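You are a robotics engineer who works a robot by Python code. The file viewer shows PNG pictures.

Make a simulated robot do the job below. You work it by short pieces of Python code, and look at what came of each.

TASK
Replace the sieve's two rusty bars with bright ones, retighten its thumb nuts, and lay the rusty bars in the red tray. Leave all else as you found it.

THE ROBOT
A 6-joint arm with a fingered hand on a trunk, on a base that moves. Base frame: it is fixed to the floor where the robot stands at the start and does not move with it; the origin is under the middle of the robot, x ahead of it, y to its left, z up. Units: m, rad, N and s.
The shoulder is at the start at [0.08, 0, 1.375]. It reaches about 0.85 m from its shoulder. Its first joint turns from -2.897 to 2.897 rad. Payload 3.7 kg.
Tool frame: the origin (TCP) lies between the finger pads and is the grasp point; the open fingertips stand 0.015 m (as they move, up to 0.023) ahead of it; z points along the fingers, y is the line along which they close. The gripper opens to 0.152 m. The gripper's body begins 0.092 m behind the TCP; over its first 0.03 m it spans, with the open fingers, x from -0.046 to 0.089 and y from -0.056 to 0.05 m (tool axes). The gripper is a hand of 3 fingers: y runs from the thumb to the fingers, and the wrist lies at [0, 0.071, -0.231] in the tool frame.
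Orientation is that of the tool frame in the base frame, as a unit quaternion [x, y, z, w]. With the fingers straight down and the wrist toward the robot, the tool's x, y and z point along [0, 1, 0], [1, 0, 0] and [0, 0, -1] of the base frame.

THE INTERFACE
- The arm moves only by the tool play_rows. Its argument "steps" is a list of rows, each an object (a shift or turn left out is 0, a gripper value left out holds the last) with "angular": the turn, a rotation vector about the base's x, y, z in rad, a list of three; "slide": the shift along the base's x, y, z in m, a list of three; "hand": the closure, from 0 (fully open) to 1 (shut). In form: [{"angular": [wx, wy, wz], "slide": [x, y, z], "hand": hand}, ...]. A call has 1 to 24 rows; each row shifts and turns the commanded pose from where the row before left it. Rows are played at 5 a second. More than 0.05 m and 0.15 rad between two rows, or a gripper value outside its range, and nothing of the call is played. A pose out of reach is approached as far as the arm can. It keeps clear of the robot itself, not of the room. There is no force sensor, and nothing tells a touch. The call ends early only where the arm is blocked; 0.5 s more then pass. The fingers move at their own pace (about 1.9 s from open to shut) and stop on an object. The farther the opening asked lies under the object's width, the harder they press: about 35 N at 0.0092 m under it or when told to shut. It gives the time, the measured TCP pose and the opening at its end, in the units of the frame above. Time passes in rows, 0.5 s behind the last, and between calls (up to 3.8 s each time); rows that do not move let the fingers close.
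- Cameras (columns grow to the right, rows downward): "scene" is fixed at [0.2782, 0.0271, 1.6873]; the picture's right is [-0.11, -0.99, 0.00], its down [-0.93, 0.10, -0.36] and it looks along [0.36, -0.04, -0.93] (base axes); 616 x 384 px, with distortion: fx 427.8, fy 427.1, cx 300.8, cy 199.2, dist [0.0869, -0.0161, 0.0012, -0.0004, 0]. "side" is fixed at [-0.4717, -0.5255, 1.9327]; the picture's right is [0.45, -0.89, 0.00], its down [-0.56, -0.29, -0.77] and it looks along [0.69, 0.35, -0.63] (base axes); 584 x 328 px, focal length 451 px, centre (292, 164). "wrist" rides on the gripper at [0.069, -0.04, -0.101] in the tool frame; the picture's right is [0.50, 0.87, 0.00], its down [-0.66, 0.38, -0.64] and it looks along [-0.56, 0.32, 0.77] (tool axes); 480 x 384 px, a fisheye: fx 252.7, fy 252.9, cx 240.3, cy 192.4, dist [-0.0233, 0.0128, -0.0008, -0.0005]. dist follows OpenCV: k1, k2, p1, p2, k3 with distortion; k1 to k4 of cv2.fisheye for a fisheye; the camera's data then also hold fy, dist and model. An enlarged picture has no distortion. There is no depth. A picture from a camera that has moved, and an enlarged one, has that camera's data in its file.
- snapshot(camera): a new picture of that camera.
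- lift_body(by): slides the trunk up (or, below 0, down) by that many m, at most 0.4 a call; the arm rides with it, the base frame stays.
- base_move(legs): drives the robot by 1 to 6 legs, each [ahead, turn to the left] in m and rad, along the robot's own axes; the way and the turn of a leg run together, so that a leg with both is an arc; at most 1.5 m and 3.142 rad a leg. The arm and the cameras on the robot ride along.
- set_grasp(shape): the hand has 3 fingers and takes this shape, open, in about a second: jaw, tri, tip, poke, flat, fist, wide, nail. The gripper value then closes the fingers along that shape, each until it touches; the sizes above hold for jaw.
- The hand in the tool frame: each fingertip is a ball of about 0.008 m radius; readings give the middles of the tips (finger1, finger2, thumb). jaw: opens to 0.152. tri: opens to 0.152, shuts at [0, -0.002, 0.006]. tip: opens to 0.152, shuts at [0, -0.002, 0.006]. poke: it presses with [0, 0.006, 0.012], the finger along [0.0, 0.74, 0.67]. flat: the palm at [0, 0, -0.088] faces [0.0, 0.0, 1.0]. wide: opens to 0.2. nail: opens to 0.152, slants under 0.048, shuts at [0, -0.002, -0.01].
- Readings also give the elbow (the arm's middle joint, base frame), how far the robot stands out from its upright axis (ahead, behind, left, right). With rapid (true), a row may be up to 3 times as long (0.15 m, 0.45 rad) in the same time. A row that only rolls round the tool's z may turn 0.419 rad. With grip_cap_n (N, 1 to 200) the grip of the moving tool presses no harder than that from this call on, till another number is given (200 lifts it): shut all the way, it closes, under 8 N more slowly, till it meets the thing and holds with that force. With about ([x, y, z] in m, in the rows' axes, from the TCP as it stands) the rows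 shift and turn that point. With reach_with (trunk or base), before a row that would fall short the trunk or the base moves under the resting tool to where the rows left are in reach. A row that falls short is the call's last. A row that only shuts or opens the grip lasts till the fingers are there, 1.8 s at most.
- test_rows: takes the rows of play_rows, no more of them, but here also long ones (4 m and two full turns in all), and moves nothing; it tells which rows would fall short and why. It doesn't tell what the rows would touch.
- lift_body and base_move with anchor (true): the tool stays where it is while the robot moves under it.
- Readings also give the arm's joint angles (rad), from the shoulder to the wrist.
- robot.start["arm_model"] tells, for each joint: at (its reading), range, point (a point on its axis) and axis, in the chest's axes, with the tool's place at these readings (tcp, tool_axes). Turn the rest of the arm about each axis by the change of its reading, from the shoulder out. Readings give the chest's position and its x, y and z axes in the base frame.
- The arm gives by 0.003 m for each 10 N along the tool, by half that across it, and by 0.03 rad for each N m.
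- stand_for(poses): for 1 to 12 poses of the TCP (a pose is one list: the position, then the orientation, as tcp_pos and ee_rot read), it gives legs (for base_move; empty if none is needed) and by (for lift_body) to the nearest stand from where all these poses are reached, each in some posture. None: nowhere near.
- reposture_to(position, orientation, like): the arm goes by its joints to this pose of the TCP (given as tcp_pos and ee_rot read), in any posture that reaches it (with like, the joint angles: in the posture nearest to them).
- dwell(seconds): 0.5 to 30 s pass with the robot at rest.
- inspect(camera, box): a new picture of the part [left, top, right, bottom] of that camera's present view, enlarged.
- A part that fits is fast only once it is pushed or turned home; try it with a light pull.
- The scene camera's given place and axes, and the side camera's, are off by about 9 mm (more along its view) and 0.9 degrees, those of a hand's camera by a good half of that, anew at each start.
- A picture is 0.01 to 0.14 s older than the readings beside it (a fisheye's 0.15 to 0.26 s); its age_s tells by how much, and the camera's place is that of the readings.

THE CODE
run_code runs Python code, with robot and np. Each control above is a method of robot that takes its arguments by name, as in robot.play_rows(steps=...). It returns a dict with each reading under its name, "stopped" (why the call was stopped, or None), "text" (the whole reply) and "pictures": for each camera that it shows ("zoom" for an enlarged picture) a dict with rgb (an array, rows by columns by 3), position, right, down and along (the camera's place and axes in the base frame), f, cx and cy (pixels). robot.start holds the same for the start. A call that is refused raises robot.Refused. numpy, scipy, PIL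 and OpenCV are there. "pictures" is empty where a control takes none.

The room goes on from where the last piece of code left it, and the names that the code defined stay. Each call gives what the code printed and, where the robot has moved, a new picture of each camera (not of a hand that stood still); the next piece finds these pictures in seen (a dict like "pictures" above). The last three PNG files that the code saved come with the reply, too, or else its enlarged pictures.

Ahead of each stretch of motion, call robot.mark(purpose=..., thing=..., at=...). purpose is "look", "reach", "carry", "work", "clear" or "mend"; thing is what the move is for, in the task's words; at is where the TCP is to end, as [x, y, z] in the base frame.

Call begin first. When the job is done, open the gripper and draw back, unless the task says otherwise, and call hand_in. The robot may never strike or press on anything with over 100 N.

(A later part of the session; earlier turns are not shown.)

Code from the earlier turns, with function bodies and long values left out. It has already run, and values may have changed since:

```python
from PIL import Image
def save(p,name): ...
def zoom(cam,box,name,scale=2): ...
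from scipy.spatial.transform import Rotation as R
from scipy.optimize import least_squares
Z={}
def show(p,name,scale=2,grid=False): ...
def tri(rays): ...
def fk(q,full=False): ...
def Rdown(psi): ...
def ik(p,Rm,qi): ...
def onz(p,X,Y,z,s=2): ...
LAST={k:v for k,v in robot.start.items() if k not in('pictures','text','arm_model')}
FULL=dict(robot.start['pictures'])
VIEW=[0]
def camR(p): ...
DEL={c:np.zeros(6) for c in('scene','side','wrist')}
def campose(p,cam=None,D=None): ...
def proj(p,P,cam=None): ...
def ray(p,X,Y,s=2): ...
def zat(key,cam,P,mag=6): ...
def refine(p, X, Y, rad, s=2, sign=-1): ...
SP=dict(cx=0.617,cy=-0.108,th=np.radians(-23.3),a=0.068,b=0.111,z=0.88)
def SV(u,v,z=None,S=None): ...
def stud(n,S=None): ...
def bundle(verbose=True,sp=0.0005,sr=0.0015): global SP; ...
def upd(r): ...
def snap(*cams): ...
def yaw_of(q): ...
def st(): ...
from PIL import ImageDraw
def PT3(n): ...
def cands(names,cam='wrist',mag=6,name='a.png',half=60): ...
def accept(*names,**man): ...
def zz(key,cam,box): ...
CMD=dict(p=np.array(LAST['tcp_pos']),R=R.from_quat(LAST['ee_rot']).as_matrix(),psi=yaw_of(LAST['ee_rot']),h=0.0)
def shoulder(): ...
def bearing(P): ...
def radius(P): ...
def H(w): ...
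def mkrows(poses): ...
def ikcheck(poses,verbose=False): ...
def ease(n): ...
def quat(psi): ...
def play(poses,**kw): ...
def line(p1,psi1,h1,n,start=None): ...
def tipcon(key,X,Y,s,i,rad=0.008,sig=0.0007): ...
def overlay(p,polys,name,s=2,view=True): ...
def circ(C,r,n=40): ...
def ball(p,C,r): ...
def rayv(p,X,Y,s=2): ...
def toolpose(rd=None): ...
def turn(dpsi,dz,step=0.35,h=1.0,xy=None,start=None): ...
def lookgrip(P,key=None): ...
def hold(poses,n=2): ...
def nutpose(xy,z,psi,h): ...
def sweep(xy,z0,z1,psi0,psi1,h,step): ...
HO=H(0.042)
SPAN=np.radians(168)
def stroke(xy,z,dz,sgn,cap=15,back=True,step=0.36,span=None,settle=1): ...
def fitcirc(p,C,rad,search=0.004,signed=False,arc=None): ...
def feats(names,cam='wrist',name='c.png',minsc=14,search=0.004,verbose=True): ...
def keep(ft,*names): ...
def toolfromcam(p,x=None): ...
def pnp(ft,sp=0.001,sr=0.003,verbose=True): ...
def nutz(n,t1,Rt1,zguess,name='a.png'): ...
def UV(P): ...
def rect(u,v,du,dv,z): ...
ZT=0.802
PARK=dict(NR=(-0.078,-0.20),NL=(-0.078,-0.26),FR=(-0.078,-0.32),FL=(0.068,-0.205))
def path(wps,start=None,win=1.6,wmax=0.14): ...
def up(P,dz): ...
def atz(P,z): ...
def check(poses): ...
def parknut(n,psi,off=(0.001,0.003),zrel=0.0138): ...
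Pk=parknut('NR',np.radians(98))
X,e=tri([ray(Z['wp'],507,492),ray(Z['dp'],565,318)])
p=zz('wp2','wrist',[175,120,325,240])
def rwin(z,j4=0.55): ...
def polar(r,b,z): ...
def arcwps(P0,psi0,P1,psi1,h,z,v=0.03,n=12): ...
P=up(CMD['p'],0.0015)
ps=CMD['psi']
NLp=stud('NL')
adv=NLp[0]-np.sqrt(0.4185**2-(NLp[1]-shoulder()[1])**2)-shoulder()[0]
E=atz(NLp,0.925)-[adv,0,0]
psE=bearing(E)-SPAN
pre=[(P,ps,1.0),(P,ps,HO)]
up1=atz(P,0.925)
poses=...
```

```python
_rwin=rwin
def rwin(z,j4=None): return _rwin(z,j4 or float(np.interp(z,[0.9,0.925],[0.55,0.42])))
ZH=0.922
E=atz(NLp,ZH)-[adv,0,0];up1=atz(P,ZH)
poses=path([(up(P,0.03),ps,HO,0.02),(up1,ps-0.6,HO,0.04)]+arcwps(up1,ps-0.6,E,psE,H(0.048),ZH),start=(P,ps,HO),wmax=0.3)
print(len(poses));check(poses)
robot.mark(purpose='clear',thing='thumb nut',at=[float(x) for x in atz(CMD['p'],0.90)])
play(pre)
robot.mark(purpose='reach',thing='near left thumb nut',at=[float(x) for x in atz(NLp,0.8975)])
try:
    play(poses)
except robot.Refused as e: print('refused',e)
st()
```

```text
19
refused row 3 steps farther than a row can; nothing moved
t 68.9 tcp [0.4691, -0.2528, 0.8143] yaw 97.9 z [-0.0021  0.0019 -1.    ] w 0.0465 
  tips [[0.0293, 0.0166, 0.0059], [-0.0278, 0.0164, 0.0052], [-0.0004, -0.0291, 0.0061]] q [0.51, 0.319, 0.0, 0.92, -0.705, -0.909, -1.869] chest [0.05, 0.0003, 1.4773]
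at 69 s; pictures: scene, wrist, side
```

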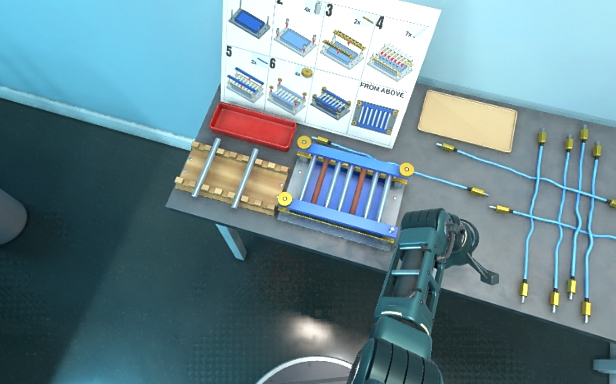

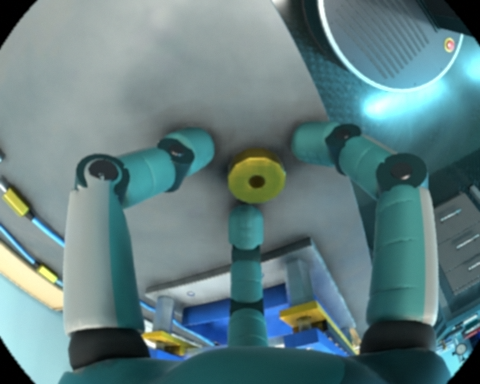

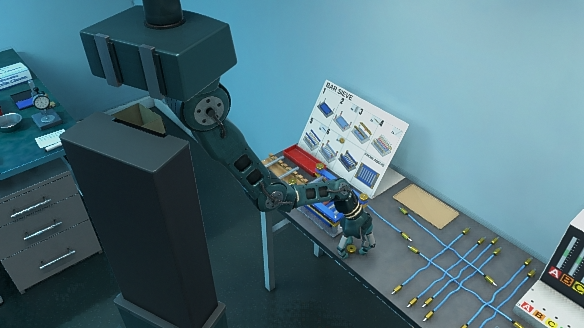

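```python
snap('wrist');p=zz('wp3','wrist',[175,120,325,240])
c,sc,E_,k=fitcirc(p,np.array([0.468,-0.2475,ZT+0.010]),0.0043,0.005);NUT={'NR':onz(p,c[0],c[1],ZT+0.010,1)};print(NUT,sc)
poses=path([(up(P,0.03),ps,HO,0.02),(up1,ps-0.5,HO,0.04)]+arcwps(up1,ps-0.5,E,psE,H(0.048),ZH),start=(P,ps,HO),wmax=0.24)
print(len(poses));check(poses)
play(poses,rapid=True); st()
r=upd(robot.base_move(legs=[[float(adv),0]])); st()
r=upd(robot.dwell(seconds=0.5)); st()
snap('wrist')
ft=feats(['NL','NR','FL','FR','scrFL','scrNL','rack1','rack2','scrFR','scrNR']); t1,Rt1=pnp(ft)
print(radius(stud('NL')))
```

```text
{'NR': array([ 0.4693, -0.2456,  0.812 ])} 42.87752151489258
23
t 74.0 tcp [0.5483, 0.0293, 0.9213] yaw -164.1 z [ 0.0028  0.0004 -1.    ] w 0.0469 
  tips [[0.0286, 0.0157, 0.0062], [-0.0278, 0.0164, 0.0052], [0.0005, -0.0326, 0.0058]] q [-0.028, 0.145, 0.0, 1.587, 0.185, -1.054, 2.854] chest [0.0519, -0.001, 1.4759]
t 75.4 tcp [0.5991, 0.0283, 0.9191] yaw -163.9 z [-0.0028 -0.0004 -1.    ] w 0.0469 
  tips [[0.0286, 0.0157, 0.0062], [-0.0278, 0.0164, 0.0052], [0.0005, -0.0326, 0.0058]] q [-0.028, 0.147, 0.0, 1.583, 0.187, -1.052, 2.85] chest [0.1039, -0.0006, 1.4775]
t 75.9 tcp [0.5958, 0.0281, 0.9195] yaw -163.9 z [ 0. -0. -1.] w 0.0469 
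  tips [[0.0286, 0.0157, 0.0062], [-0.0278, 0.0164, 0.0052], [0.0005, -0.0326, 0.0058]] q [-0.028, 0.147, 0.0, 1.583, 0.187, -1.052, 2.85] chest [0.1002, -0.0004, 1.4777]
pnp tcp [0.5944 0.0286 0.9218] cam-only [0.5961 0.0277 0.9198] cmd [0.5473 0.0287 0.922 ] z [-0.0006 -0.0013 -1.    ] yaw -163.65 ['NL', 'scrNL', 'rack1', 'rack2', 'scrNR']
0.4165866388974232
at 76 s; pictures: scene, wrist, side, c.png
```

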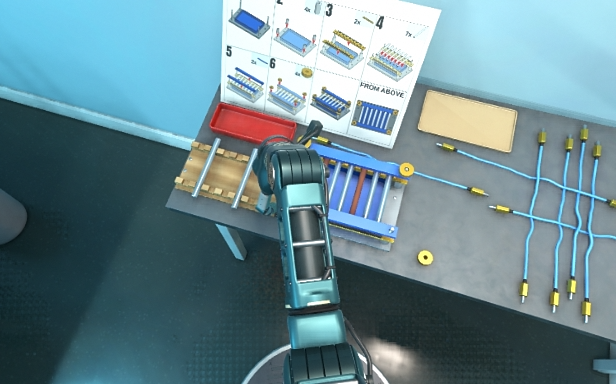

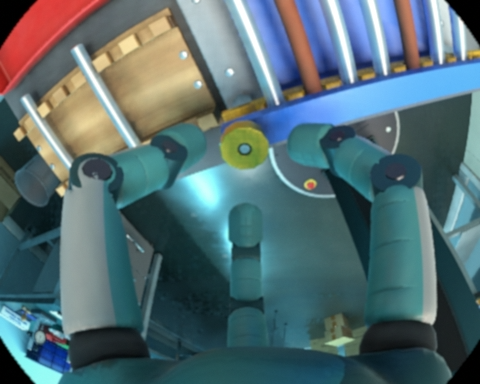

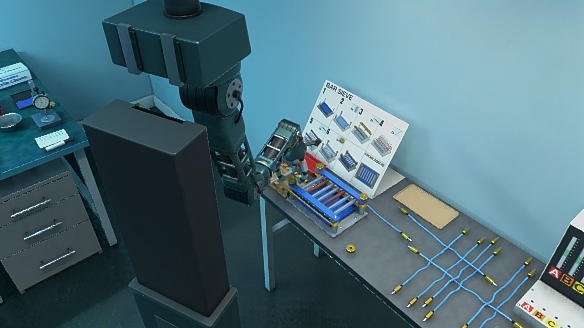

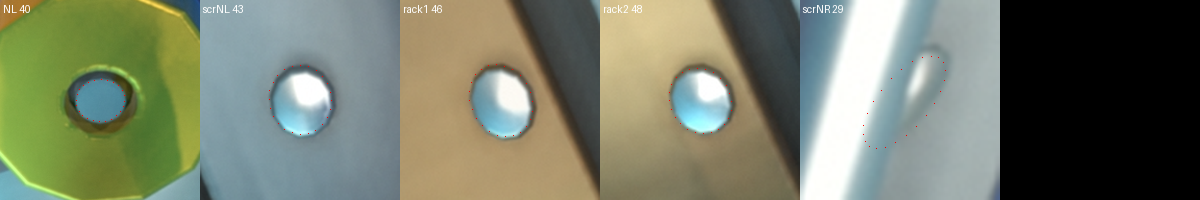

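```python
ft.pop('scrNR'); keep(ft); s=bundle(sp=0.001,sr=0.003,verbose=False); print(SP,DEL['wrist'])
t1,Rt1=pnp(ft)
CMD['p']=0.7*t1+0.3*np.array([0.5963,0.0287,0.922]); print(CMD['p'])
def firststroke(n,z=0.8972,cap=25):
    S0=stud(n);b=bearing(S0);a0=b-SPAN
    G=nutpose(S0,z,a0,HO)
    poses=path([(up(G[0],0.008),a0,HO,0.012),(G[0],a0,HO,0.006)])+[nutpose(S0,z,a0,1.0)]
    test=sweep(S0,z,z+0.0014,a0,b+SPAN,1.0,0.33);check(poses+test)
    play(poses,grip_cap_n=cap);st()
    robot.mark(purpose='work',thing='thumb nut (unscrew)',at=[float(x) for x in G[0]])
    a1=a0+0.3
    poses=[nutpose(S0,z,a0+0.05,1.0),nutpose(S0,z,a0+0.15,1.0)]+sweep(S0,z,z+0.0014,a0+0.15,b+SPAN,1.0,0.33)
    play(hold(poses,2));st()
OFFY=0.0015
firststroke('NL')
snap('wrist');ft=feats(['NR','FL','FR','scrFL','scrNL','rack1','rack2','rack3','rack4']); t1,Rt1=pnp(ft); nutz('NL',t1,Rt1,0.0017)
```

```text
{'cx': np.float64(0.6153439737213809), 'cy': np.float64(-0.09663375425868732), 'th': np.float64(-0.395510605280554), 'a': np.float64(0.06603728172341237), 'b': np.float64(0.10807756970060099), 'z': np.float64(0.8930886161901492)} [-0.0037  0.0034  0.0005  0.0033  0.0025  0.0045]
pnp tcp [0.5947 0.0287 0.9212] cam-only [0.5961 0.0277 0.9198] cmd [0.5473 0.0287 0.922 ] z [-0.0001 -0.0003 -1.    ] yaw -163.82 ['NL', 'scrNL', 'rack1', 'rack2']
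[0.5952 0.0287 0.9215]
t 78.7 tcp [0.5989, 0.0297, 0.8943] yaw -163.9 z [ 0.0004 -0.0028 -1.    ] w 0.0225 
  tips [[0.0181, 0.0105, 0.0057], [-0.019, 0.0095, 0.0058], [-0.001, -0.0151, 0.0047]] q [-0.031, 0.157, 0.0, 1.473, 0.195, -0.955, 2.833] chest [0.0997, -0.0006, 1.4774]
t 83.8 tcp [0.5995, 0.0272, 0.8971] yaw 172.3 z [ 0.0011 -0.0043 -1.    ] w 0.0231 
  tips [[0.0167, 0.0098, 0.0057], [-0.019, 0.0095, 0.0058], [-0.001, -0.0151, 0.0047]] q [-0.11, 0.154, 0.0, 1.484, -0.194, -0.958, -2.847] chest [0.099, 0.0004, 1.477]
pnp tcp [0.6001 0.0274 0.8968] cam-only [0.5995 0.0278 0.8968] cmd [0.5975 0.0283 0.8986] z [ 0.0013 -0.0066 -1.    ] yaw 172.45 ['FL', 'scrFL', 'scrNL', 'rack1', 'rack2', 'rack4']
nut top - stud top mm [-0.2165 -0.1154  2.0907] score 43 nut in tool [-0.5073  4.4208  1.5674]
at 84 s; pictures: scene, wrist, side, c.png, a.png
```

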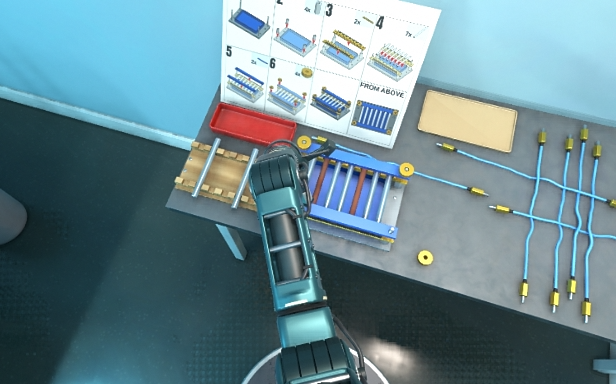

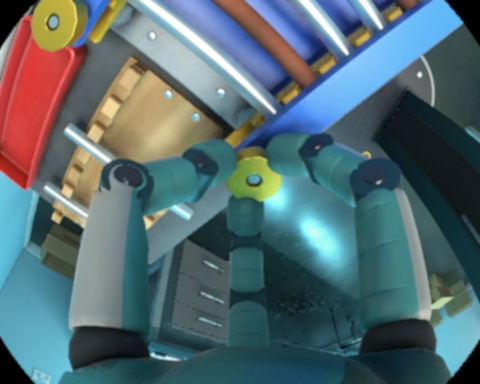

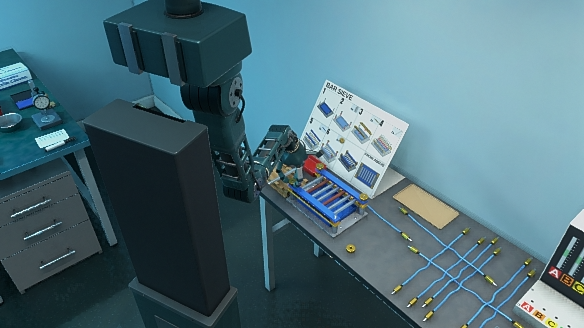

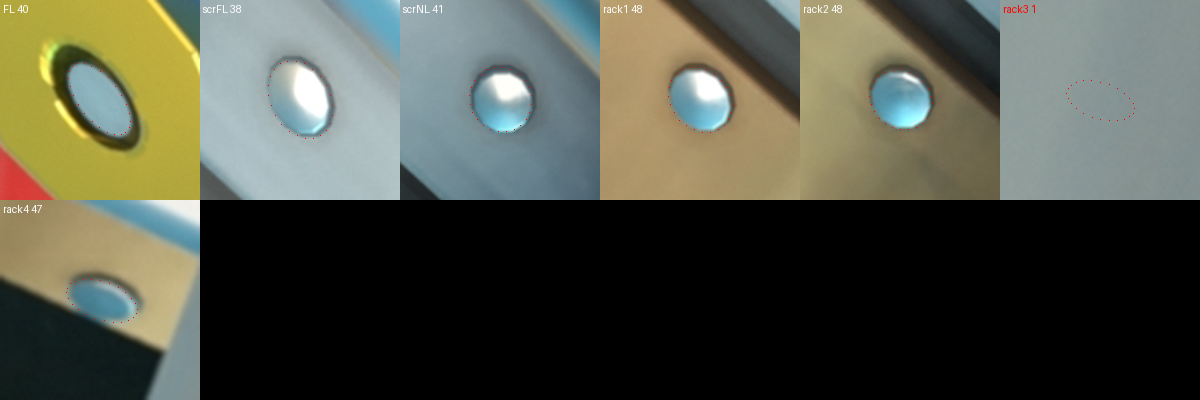

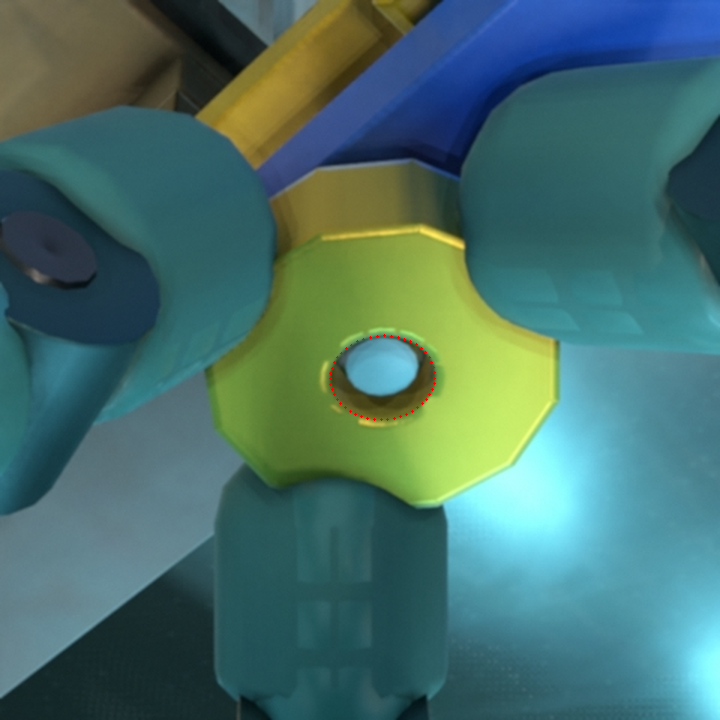

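```python
ft.pop('rack4'); keep(ft)
OFFY=0.0005
S0=stud('NL')
for z,dz in((0.8988,0.0014),(0.8998,0.0014),(0.9010,0.0014)):
    stroke(S0,z,dz,+1,cap=12,settle=0); print(LAST['tcp_pos'],LAST['gripper_width'])
stroke(S0,0.9022,0.0035,+1,cap=12,settle=2); st()
snap('wrist');ft=feats(['FL','scrFL','scrNL','rack1','rack2']); t1,Rt1=pnp(ft); nutz('NL',t1,Rt1,0.008)
```

```text
[0.5975, 0.0282, 0.9] 0.0247
[0.597, 0.0248, 0.9006] 0.0245
[0.5969, 0.028, 0.9029] 0.0217
t 124.8 tcp [0.5968, 0.0281, 0.9056] yaw 172.6 z [-0.0045 -0.004  -1.    ] w 0.0212 
  tips [[0.0169, 0.01, 0.0069], [-0.018, 0.0111, 0.0078], [-0.0001, -0.0171, 0.005]] q [-0.11, 0.152, 0.0, 1.522, -0.183, -1.004, -2.859] chest [0.1004, -0.0009, 1.4766]
pnp tcp [0.5973 0.0279 0.9064] cam-only [0.5962 0.0287 0.9047] cmd [0.5965 0.0285 0.9057] z [-0.0055 -0.0039 -1.    ] yaw 172.5 ['FL', 'scrFL', 'scrNL', 'rack1', 'rack2']
nut top - stud top mm [-0.4408 -0.225   9.8771] score 43 nut in tool [-0.1554  1.7473  3.3952]
at 125 s; pictures: scene, wrist, side, c.png, a.png
```

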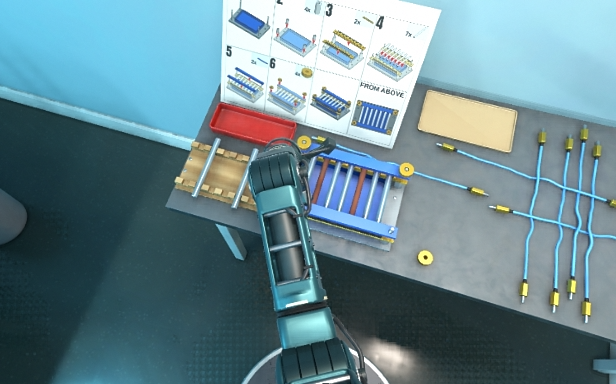

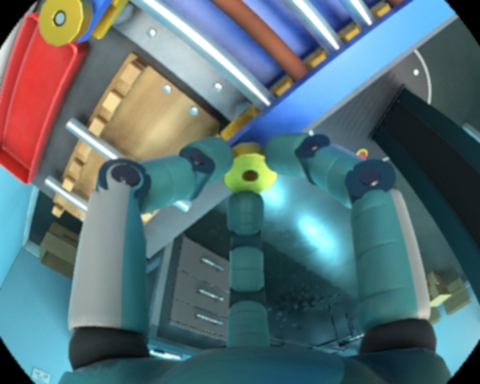

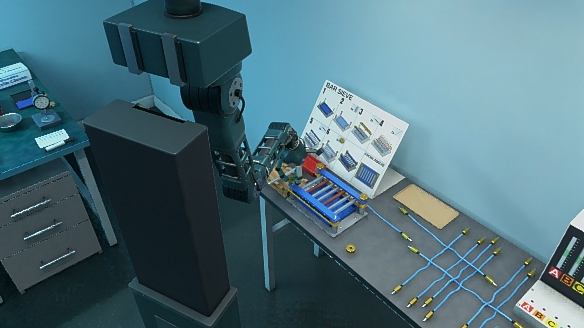

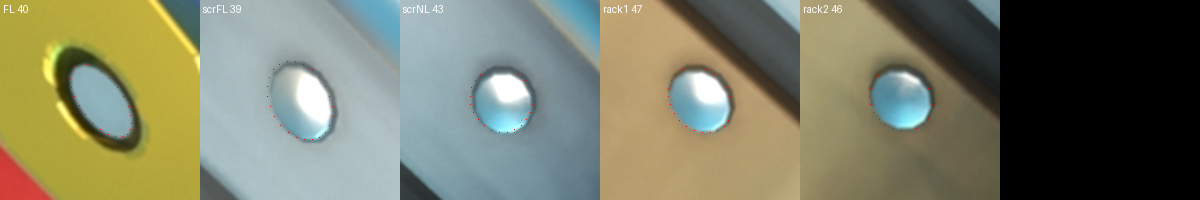

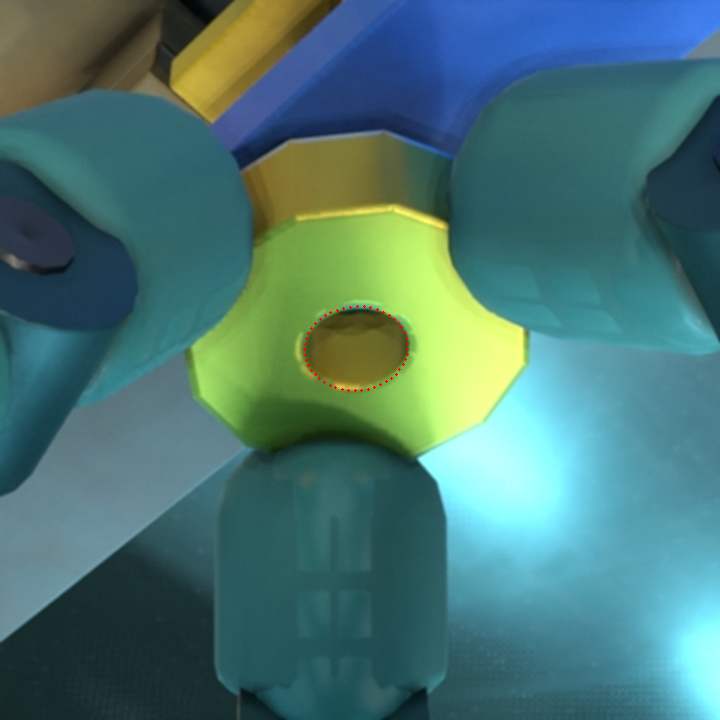

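```python
snap('side','wrist')
p=zat('dg','side',S0);show(p,'b.png',2.4)
p=zz('wg','wrist',[205,135,295,215]);show(p,'a.png',2)
# fit the nut's pose from its corners
def fitnut(p,pts,C0):
    def model(x):
        Rn=R.from_rotvec([x[3],x[4],0]).as_matrix();return x[:3],Rn
    def f(x):
        C,Rn=model(x);res=[]
        t=x[5]+np.arange(12)*np.pi/6;ring=np.column_stack([np.cos(t),np.sin(t),0*t])*0.0147
        for (X,Y,lev) in pts:
            uv=proj(p,C+(ring-[0,0,lev])@Rn.T);d=uv-(X,Y);res+=list(d[np.argmin((d**2).sum(1))])
        return res
    best=min((least_squares(f,np.r_[C0,0,0,a],x_scale=[.001]*3+[.05]*3) for a in np.linspace(0,0.5,6)),key=lambda s:s.cost)
    return best.x,best.cost
pg=Z[f'wg{VIEW[0]}']
pts=[(297/1.5,217/1.5,0),(391/1.5,206/1.5,0),(528/1.5,365/1.5,0),(486/1.5,421/1.5,0),(417/1.5,458/1.5,0),(195/1.5,396/1.5,0),(186/1.5,353/1.5,0),(290/1.5,139/1.5,0.01),(384/1.5,131/1.5,0.01)]
x,c=fitnut(pg,pts,S0+[0,0,0.009]);print(x[:3]-S0,np.degrees(x[3:5]),c)
```

```text
[-0.002   0.0007  0.0078] [-5.0798 -5.4657] 91.17633259464363
at 125 s; pictures: b.png, a.png
```

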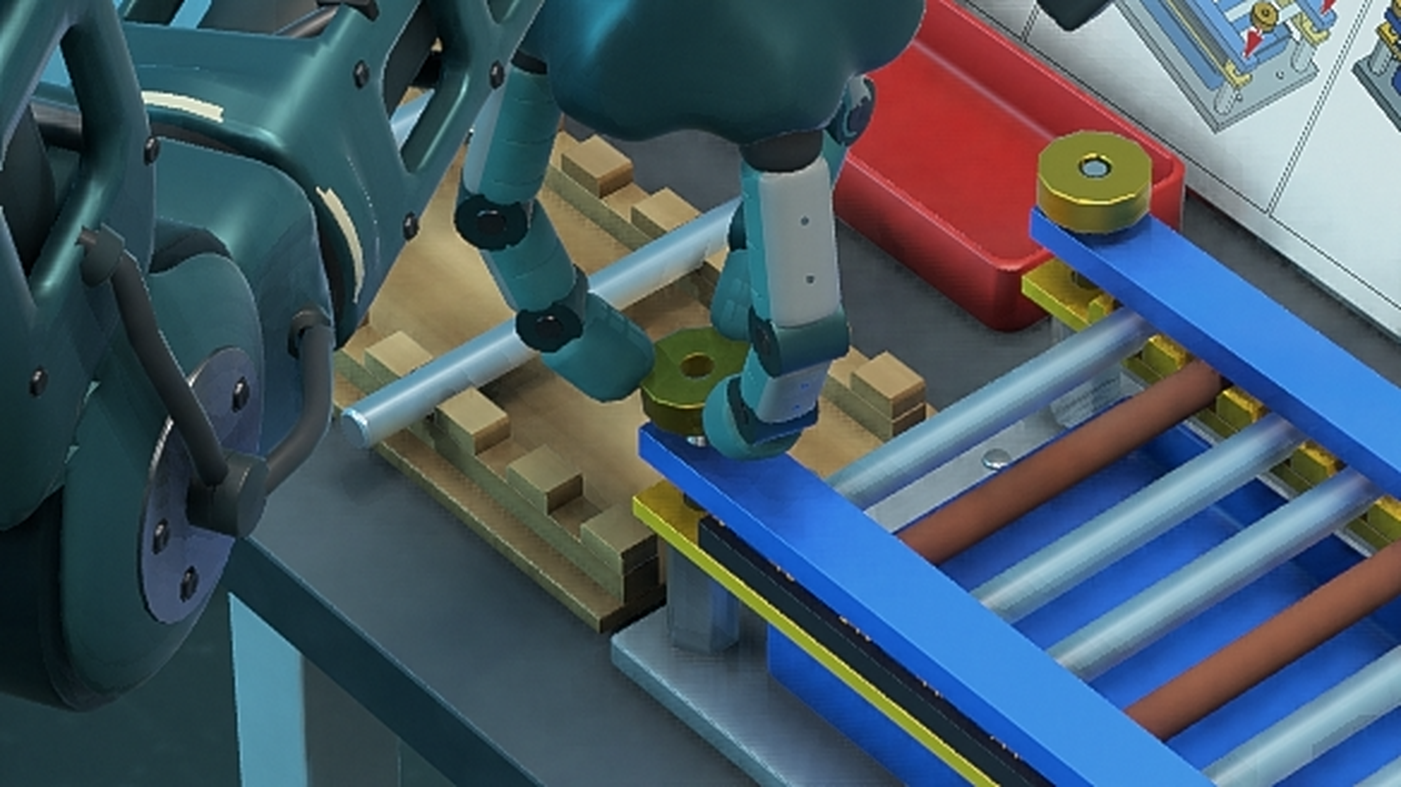

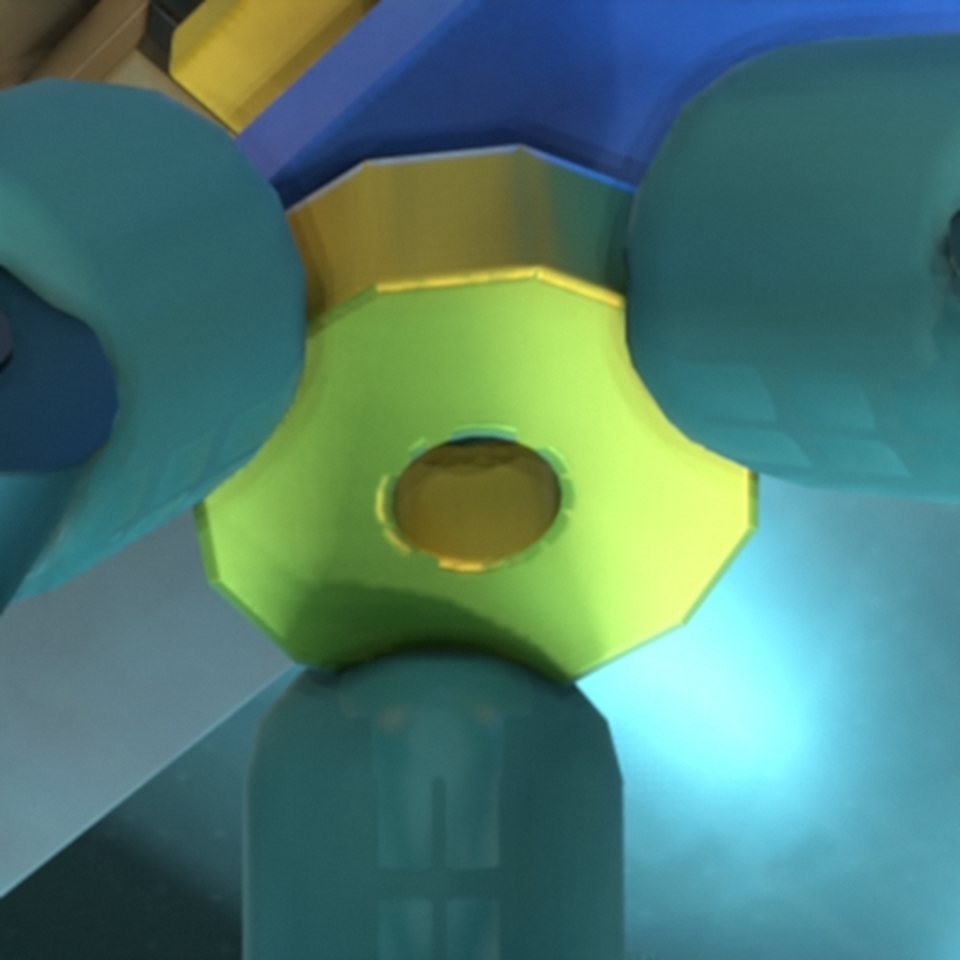

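```python
ps=CMD['psi']
robot.mark(purpose='mend',thing='near left thumb nut (grip it lower)',at=[float(x) for x in atz(CMD['p'],0.8995)])
poses=[nutpose(S0,0.9035,ps,1.0),nutpose(S0,0.9025,ps,1.0),nutpose(S0,0.9025,ps,H(0.038)),nutpose(S0,0.8995,ps,H(0.038)),nutpose(S0,0.8995,ps,H(0.038)),nutpose(S0,0.8995,ps,1.0)]
play(poses,grip_cap_n=10); st()
robot.mark(purpose='carry',thing='thumb nut (set aside on the table)',at=[float(x) for x in SV(*PARK['NL'],ZT+0.014)])
play(hold([nutpose(S0,z,ps,1.0) for z in(0.902,0.906,0.911)],1)); st()
snap('side','wrist')
p=zat('dg','side',S0);show(p,'b.png',2)
p=zz('wg','wrist',[195,135,305,223]);show(p,'a.png',1.5)
```

```text
t 127.9 tcp [0.5954, 0.029, 0.9013] yaw 172.5 z [ 0.  0. -1.] w 0.0251 
  tips [[0.0179, 0.0106, 0.006], [-0.0182, 0.0095, 0.0065], [0.0, -0.0184, 0.0055]] q [-0.11, 0.15, 0.0, 1.503, -0.187, -0.977, -2.848] chest [0.1001, -0.0003, 1.4766]
t 128.8 tcp [0.5967, 0.0282, 0.9113] yaw 172.5 z [ 0.  0. -1.] w 0.0251 
  tips [[0.0179, 0.0106, 0.006], [-0.0182, 0.0095, 0.0065], [0.0, -0.0184, 0.0055]] q [-0.11, 0.152, 0.0, 1.538, -0.182, -1.012, -2.859] chest [0.1, 0.0011, 1.4763]
at 129 s; pictures: scene, wrist, side, b.png, a.png
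```

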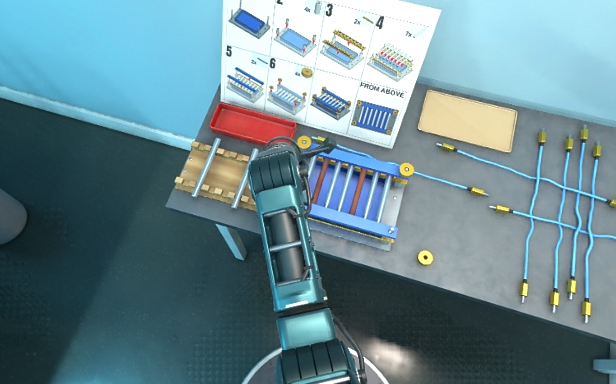

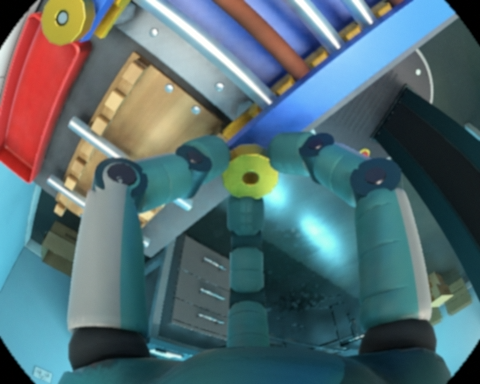

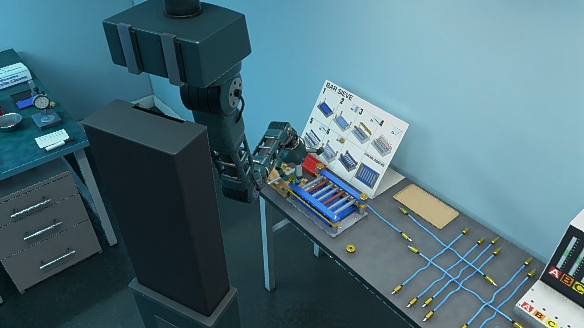

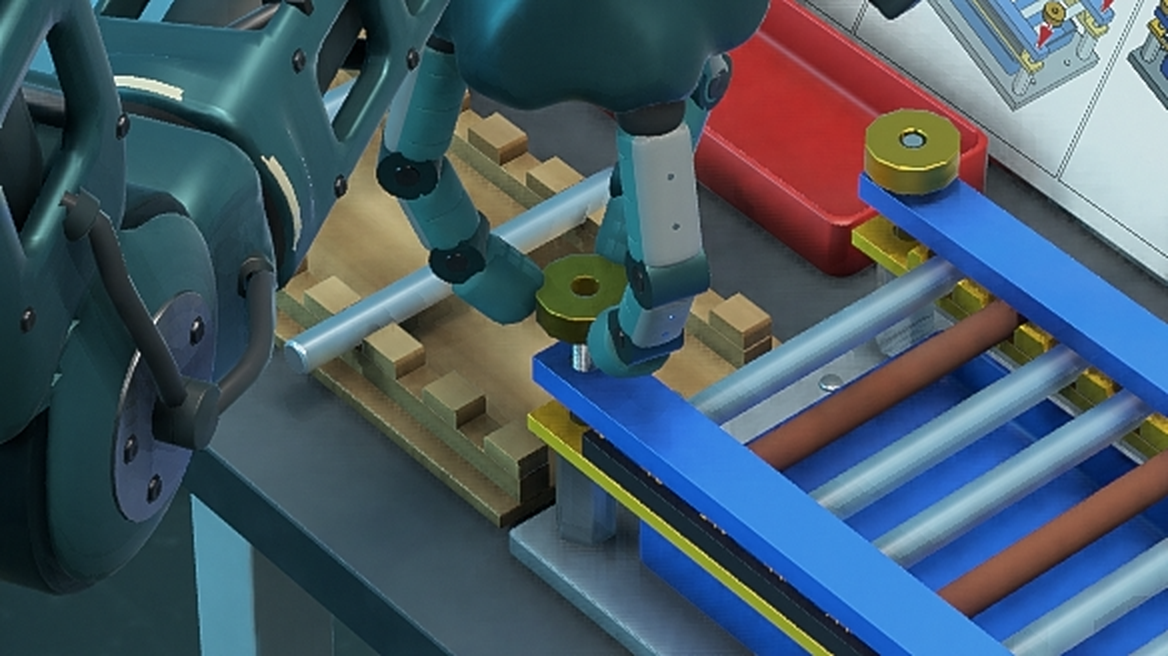

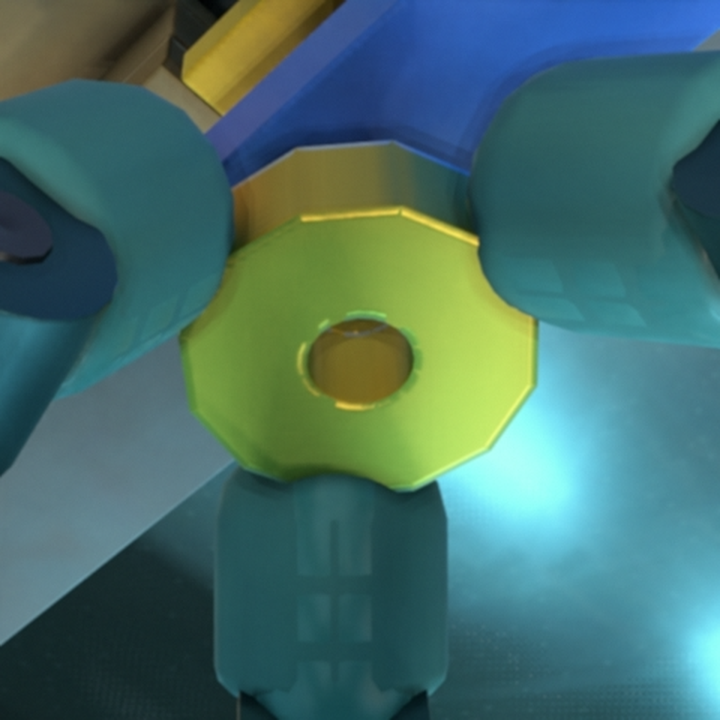

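```python
def parknut(n,psi,off=(0.0,0.002),zrel=0.0135,zc=0.925):
    Pk=SV(*PARK[n],ZT+zrel)-Rdown(psi)[:,:2]@np.array(off)
    p0=CMD['p'].copy();ps0=CMD['psi']
    robot.mark(purpose='carry',thing='thumb nut (set aside on the table)',at=[float(x) for x in Pk])
    mid=atz(p0,zc)+(atz(Pk,zc)-atz(p0,zc))*0.88
    wps=[(atz(p0,zc),ps0,1,0.012),(mid,ps0+(psi-ps0)*0.9,1,0.045),(atz(Pk,0.895),psi,1,0.035),(up(Pk,0.012),psi,1,0.035),(Pk,psi,1,0.006)]
    poses=hold(path(wps),1);check(poses);print(len(poses));play(poses);st()
    robot.mark(purpose='clear',thing='thumb nut',at=[float(x) for x in up(Pk,0.05)])
    play([(up(Pk,0.0005),psi,H(0.040))]*2)
    snap('wrist');p=zz(f'wp{n}','wrist',[175,120,325,240]);show(p,'a.png',1.5)
    c,sc,E_,k=fitcirc(p,SV(*PARK[n],ZT+0.010),0.0043,0.005);NUT[n]=onz(p,c[0],c[1],ZT+0.010,1);print(n,NUT[n],SV(*PARK[n],ZT+0.01),sc)
    return Pk
Pk=parknut('NL',np.radians(82))
```

```text
20
t 133.3 tcp [0.4428, -0.3088, 0.8163] yaw 82.7 z [-0.0004 -0.006  -1.    ] w 0.0255 
  tips [[0.0179, 0.0102, 0.0047], [-0.0179, 0.01, 0.0052], [0.0006, -0.0181, 0.0052]] q [0.714, 0.258, 0.0, 1.019, -0.71, -0.972, -1.836] chest [0.0997, 0.0015, 1.4763]
NL [ 0.4478 -0.3022  0.812 ] [ 0.4432 -0.3065  0.812 ] 44.36030578613281
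at 135 s; pictures: scene, wrist, side, a.png
```

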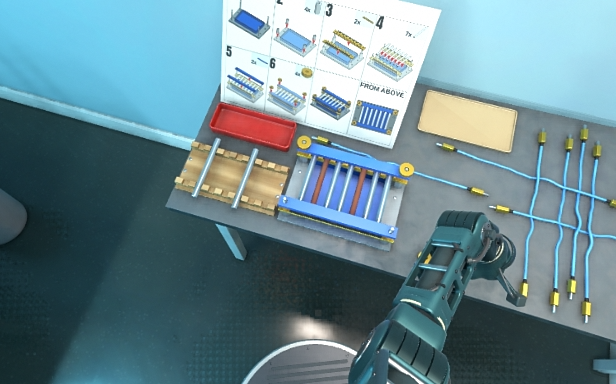

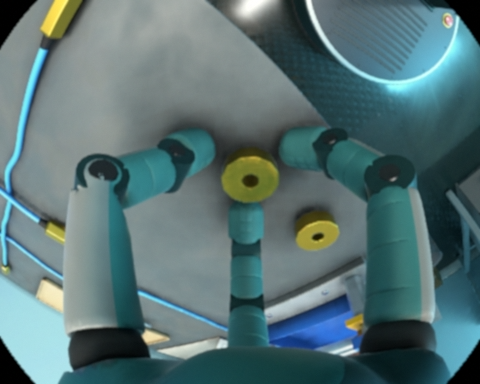

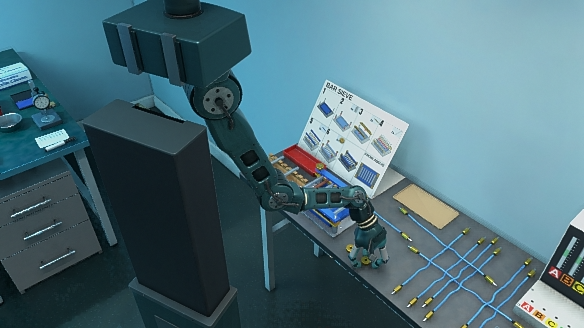

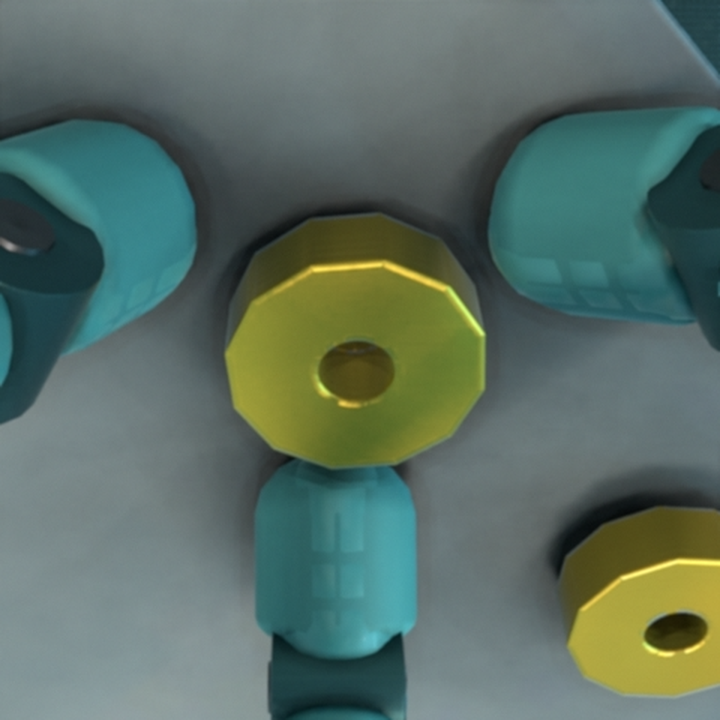

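```python
def advance_for(n,r=0.4185):
    S=stud(n);sh=shoulder();return S[0]-np.sqrt(r**2-(S[1]-sh[1])**2)-sh[0]
NAME=dict(NR='near right thumb nut',NL='near left thumb nut',FR='far right thumb nut',FL='far left thumb nut')
def tonut(n,adv):
    S=stud(n);P=CMD['p'].copy();ps=CMD['psi'];h=CMD['h']
    E=atz(S,ZH)-[adv,0,0];psE=bearing(E)-SPAN;up1=atz(P,ZH)
    poses=path([(up(P,0.03),ps,h,0.02),(up1,ps-0.5,h,0.04)]+arcwps(up1,ps-0.5,E,psE,H(0.048),ZH),wmax=0.24)
    print(len(poses));check(poses)
    robot.mark(purpose='reach',thing=NAME[n],at=[float(x) for x in atz(S,0.8975)])
    play(poses,rapid=True)
    if abs(adv)>0.004:
        upd(robot.base_move(legs=[[float(adv),0]]));CMD['p']=CMD['p']+[adv,0,0]
    upd(robot.dwell(seconds=0.5));st();snap('wrist')
adv=advance_for('FR');print(adv)
tonut('FR',adv)
ft=feats(['NL','NR','FL','FR','scrFL','scrNL','scrFR','scrNR']); t1,Rt1=pnp(ft);print(radius(stud('FR')))
```

```text
0.10025832026034404
24
t 142.4 tcp [0.633, -0.2208, 0.9243] yaw 160.4 z [ 0.0012 -0.0016 -1.    ] w 0.0491 
  tips [[0.0277, 0.0151, 0.0064], [-0.0277, 0.0163, 0.0061], [-0.0009, -0.0315, 0.0065]] q [0.597, 0.152, 0.0, 1.587, 0.185, -1.063, 2.854] chest [0.1973, -0.0001, 1.4766]
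pnp tcp [ 0.6342 -0.2216  0.9235] cam-only [ 0.6339 -0.2208  0.9229] cmd [ 0.6346 -0.2218  0.922 ] z [-0.0005 -0.0003 -1.    ] yaw 160.25 ['NR', 'FL', 'FR', 'scrFL', 'scrNL', 'scrFR']
0.4204970152539232
at 142 s; pictures: scene, wrist, side, c.png
```

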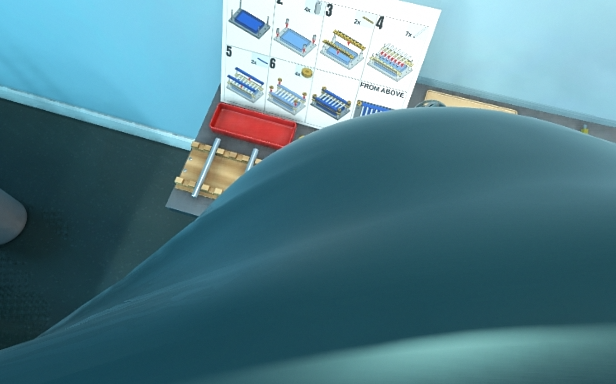

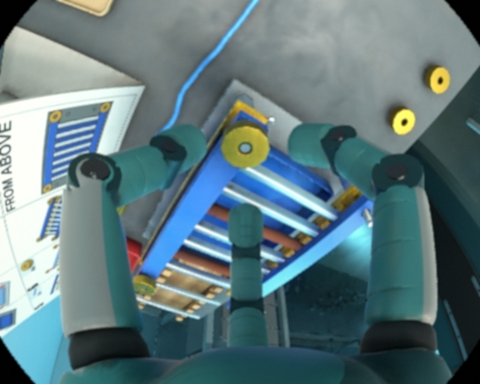

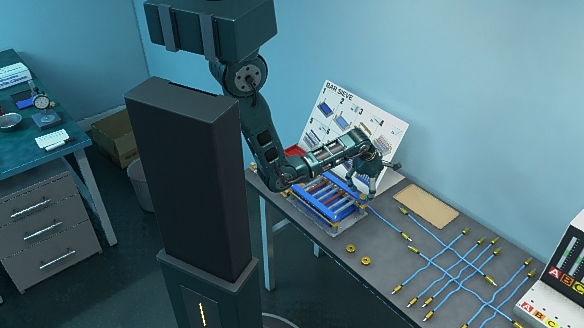

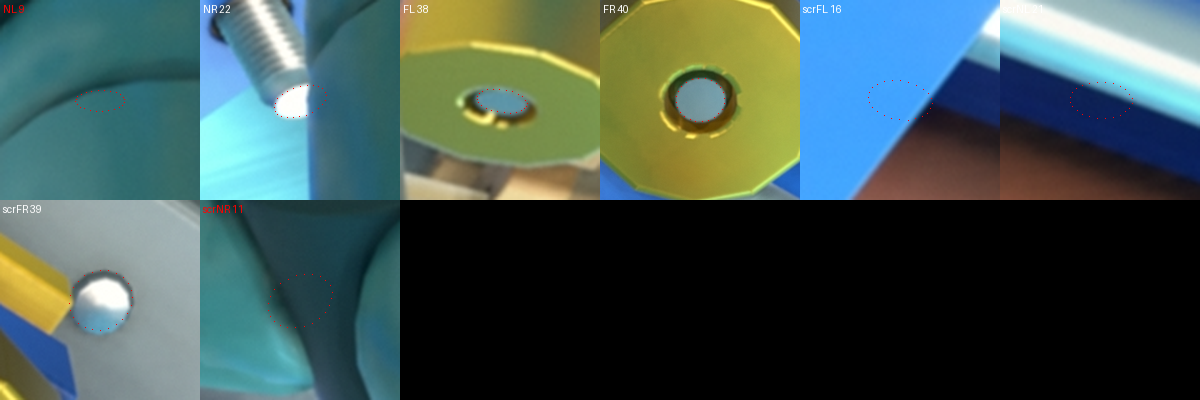

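```python
ft={k:ft[k] for k in('FL','FR','scrFR')};keep(ft);t1,Rt1=pnp(ft)
snap('side')
def findnut(n,cam,guess,search=0.007):
    key=f'{cam}{VIEW[0]}nut{n}';p=zat(key,cam,guess,6 if cam!='wrist' else 4)
    c,sc,E,k=fitcirc(p,guess,0.0043,search)
    h=int(k*0.022);x0=int(c[0])-h;y0=int(c[1])-h;m=300/(2*h)
    im=Image.fromarray(np.asarray(p['rgb']).astype(np.uint8)).crop((x0,y0,x0+2*h,y0+2*h)).resize((300,300),Image.LANCZOS);dr=ImageDraw.Draw(im)
    for q in E[::2]: dr.point(tuple((q-(x0,y0))*m),fill='red')
    return key,c,np.asarray(im)
ims=[]
for n in('NR','NL'):
    g=NUT[n]+[-0.002,-0.002,0.003]
    a=findnut(n,'side',g);b=findnut(n,'wrist',g);ims+=[a[2],b[2]]
    X,e=tri([ray(Z[a[0]],*a[1],1),rayv(Z[b[0]],*b[1],1)]);print(n,X,np.round(e,4))
Image.fromarray(np.hstack(ims)).save('b.png')
CMD['p']=0.5*t1+0.5*CMD['p'];print(CMD['p'])
firststroke('FR',z=0.8968)
snap('wrist');ft=feats(['NR','NL','FL','scrFL','scrNL','scrFR','scrNR'])
```

```text
pnp tcp [ 0.6341 -0.2215  0.9235] cam-only [ 0.6339 -0.2208  0.9229] cmd [ 0.6346 -0.2218  0.922 ] z [ 0.0009 -0.001  -1.    ] yaw 160.2 ['FL', 'FR', 'scrFR']
NR [ 0.4689 -0.246   0.8152] [0. 0.]
NL [ 0.4443 -0.3056  0.8154] [0.0002 0.0002]
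[ 0.6344 -0.2216  0.9228]
t 144.9 tcp [0.6351, -0.2215, 0.8969] yaw 160.9 z [ 0.  0. -1.] w 0.023 
  tips [[0.018, 0.0098, 0.0055], [-0.0164, 0.0091, 0.0048], [0.0009, -0.0178, 0.0057]] q [0.595, 0.159, 0.0, 1.48, 0.204, -0.967, 2.82] chest [0.197, 0.0, 1.4766]
t 150.0 tcp [0.6355, -0.2229, 0.9] yaw 136.7 z [ 0.0008 -0.0018 -1.    ] w 0.0235 
  tips [[0.018, 0.0098, 0.0055], [-0.0164, 0.0091, 0.0048], [0.0001, -0.0186, 0.0051]] q [0.513, 0.157, 0.0, 1.489, -0.188, -0.967, -2.847] chest [0.1974, -0.0005, 1.4766]
at 150 s; pictures: scene, wrist, side, b.png, c.png
```

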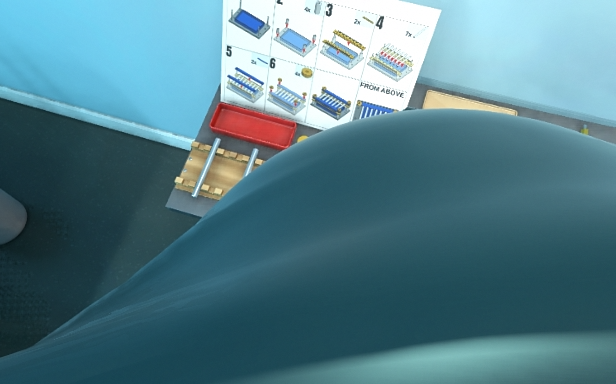

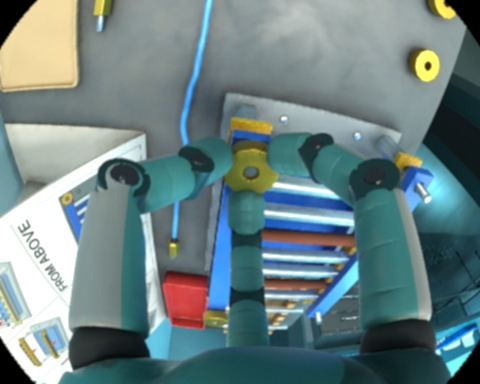

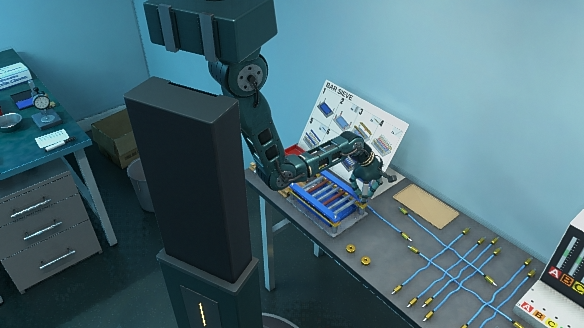

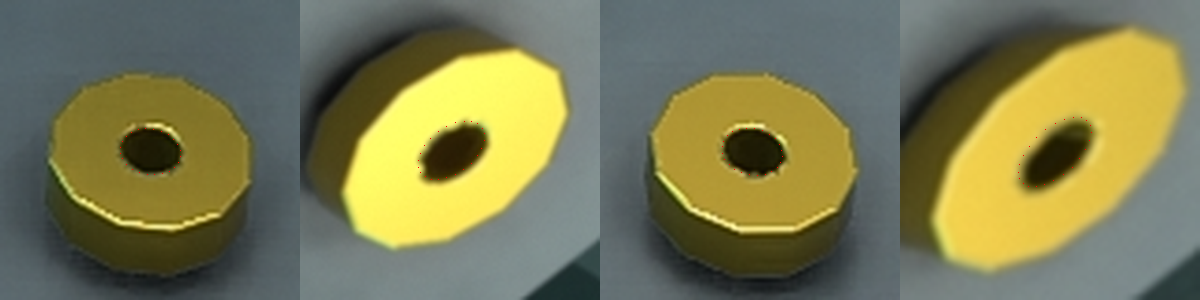

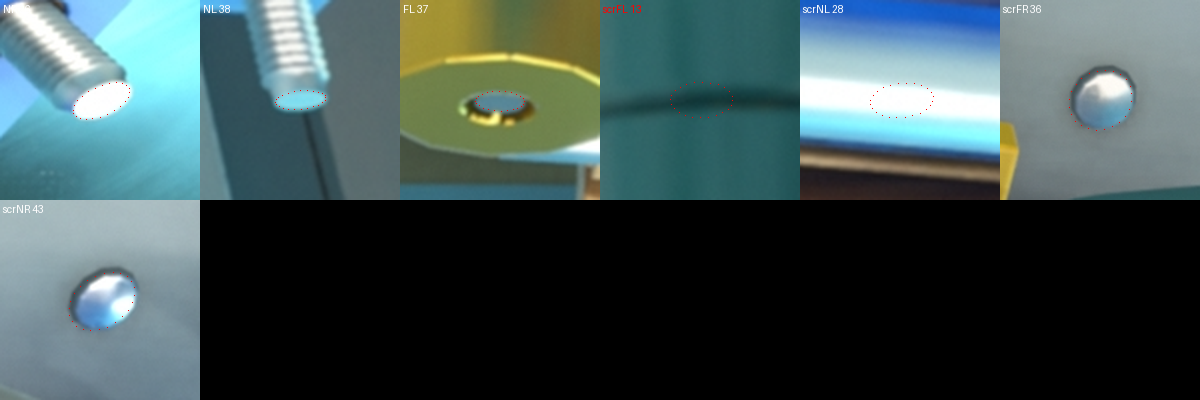

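```python
NUT['NR']=np.array([0.4689,-0.246,0.8153]);NUT['NL']=np.array([0.4443,-0.3056,0.8153])
ft.pop('scrNL');keep(ft);t1,Rt1=pnp(ft);X=nutz('FR',t1,Rt1,0.0017,name='b.png')
assert 0.0008<X[2]-SP['z']<0.003
S0=stud('FR')
for z,dz in((0.8972,0.0014),(0.898,0.0014),(0.899,0.0014)):
    stroke(S0,z,dz,+1,cap=12,settle=0); print(LAST['tcp_pos'],LAST['gripper_width'])
stroke(S0,0.8995,0.003,+1,cap=12,settle=2); st()
snap('wrist');ft=feats(['NR','NL','FL','scrFR','scrNR']); t1,Rt1=pnp(ft); nutz('FR',t1,Rt1,0.008)
```

```text
pnp tcp [ 0.6363 -0.2225  0.8992] cam-only [ 0.6363 -0.2208  0.8988] cmd [ 0.635  -0.2222  0.8982] z [ 0.0021 -0.0015 -1.    ] yaw 136.57 ['NR', 'NL', 'FL', 'scrFR', 'scrNR']
nut top - stud top mm [-0.2299  0.0369  1.1324] score 42 nut in tool [0.7493 1.9128 4.993 ]
[0.6331, -0.2232, 0.8997] 0.0264
[0.6345, -0.2216, 0.8999] 0.0233
[0.6335, -0.2241, 0.9045] 0.0233
t 190.0 tcp [0.6342, -0.2232, 0.9052] yaw 137.3 z [ 0.0006 -0.0063 -1.    ] w 0.0263 
  tips [[0.0151, 0.0088, 0.0062], [-0.0178, 0.0099, 0.0053], [-0.0003, -0.0211, 0.004]] q [0.518, 0.157, 0.0, 1.51, -0.178, -0.986, -2.871] chest [0.1961, 0.0003, 1.4778]
pnp tcp [ 0.6342 -0.2233  0.9053] cam-only [ 0.6337 -0.2217  0.9058] cmd [ 0.635  -0.2222  0.9025] z [-0.0026 -0.007  -1.    ] yaw 137.23 ['NR', 'NL', 'FL', 'scrFR', 'scrNR']
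nut top - stud top mm [ 0.3064 -0.0543  7.3606] score 39 nut in tool [-1.6366  0.4286  4.8171]
at 190 s; pictures: scene, wrist, side, b.png, c.png, a.png
```

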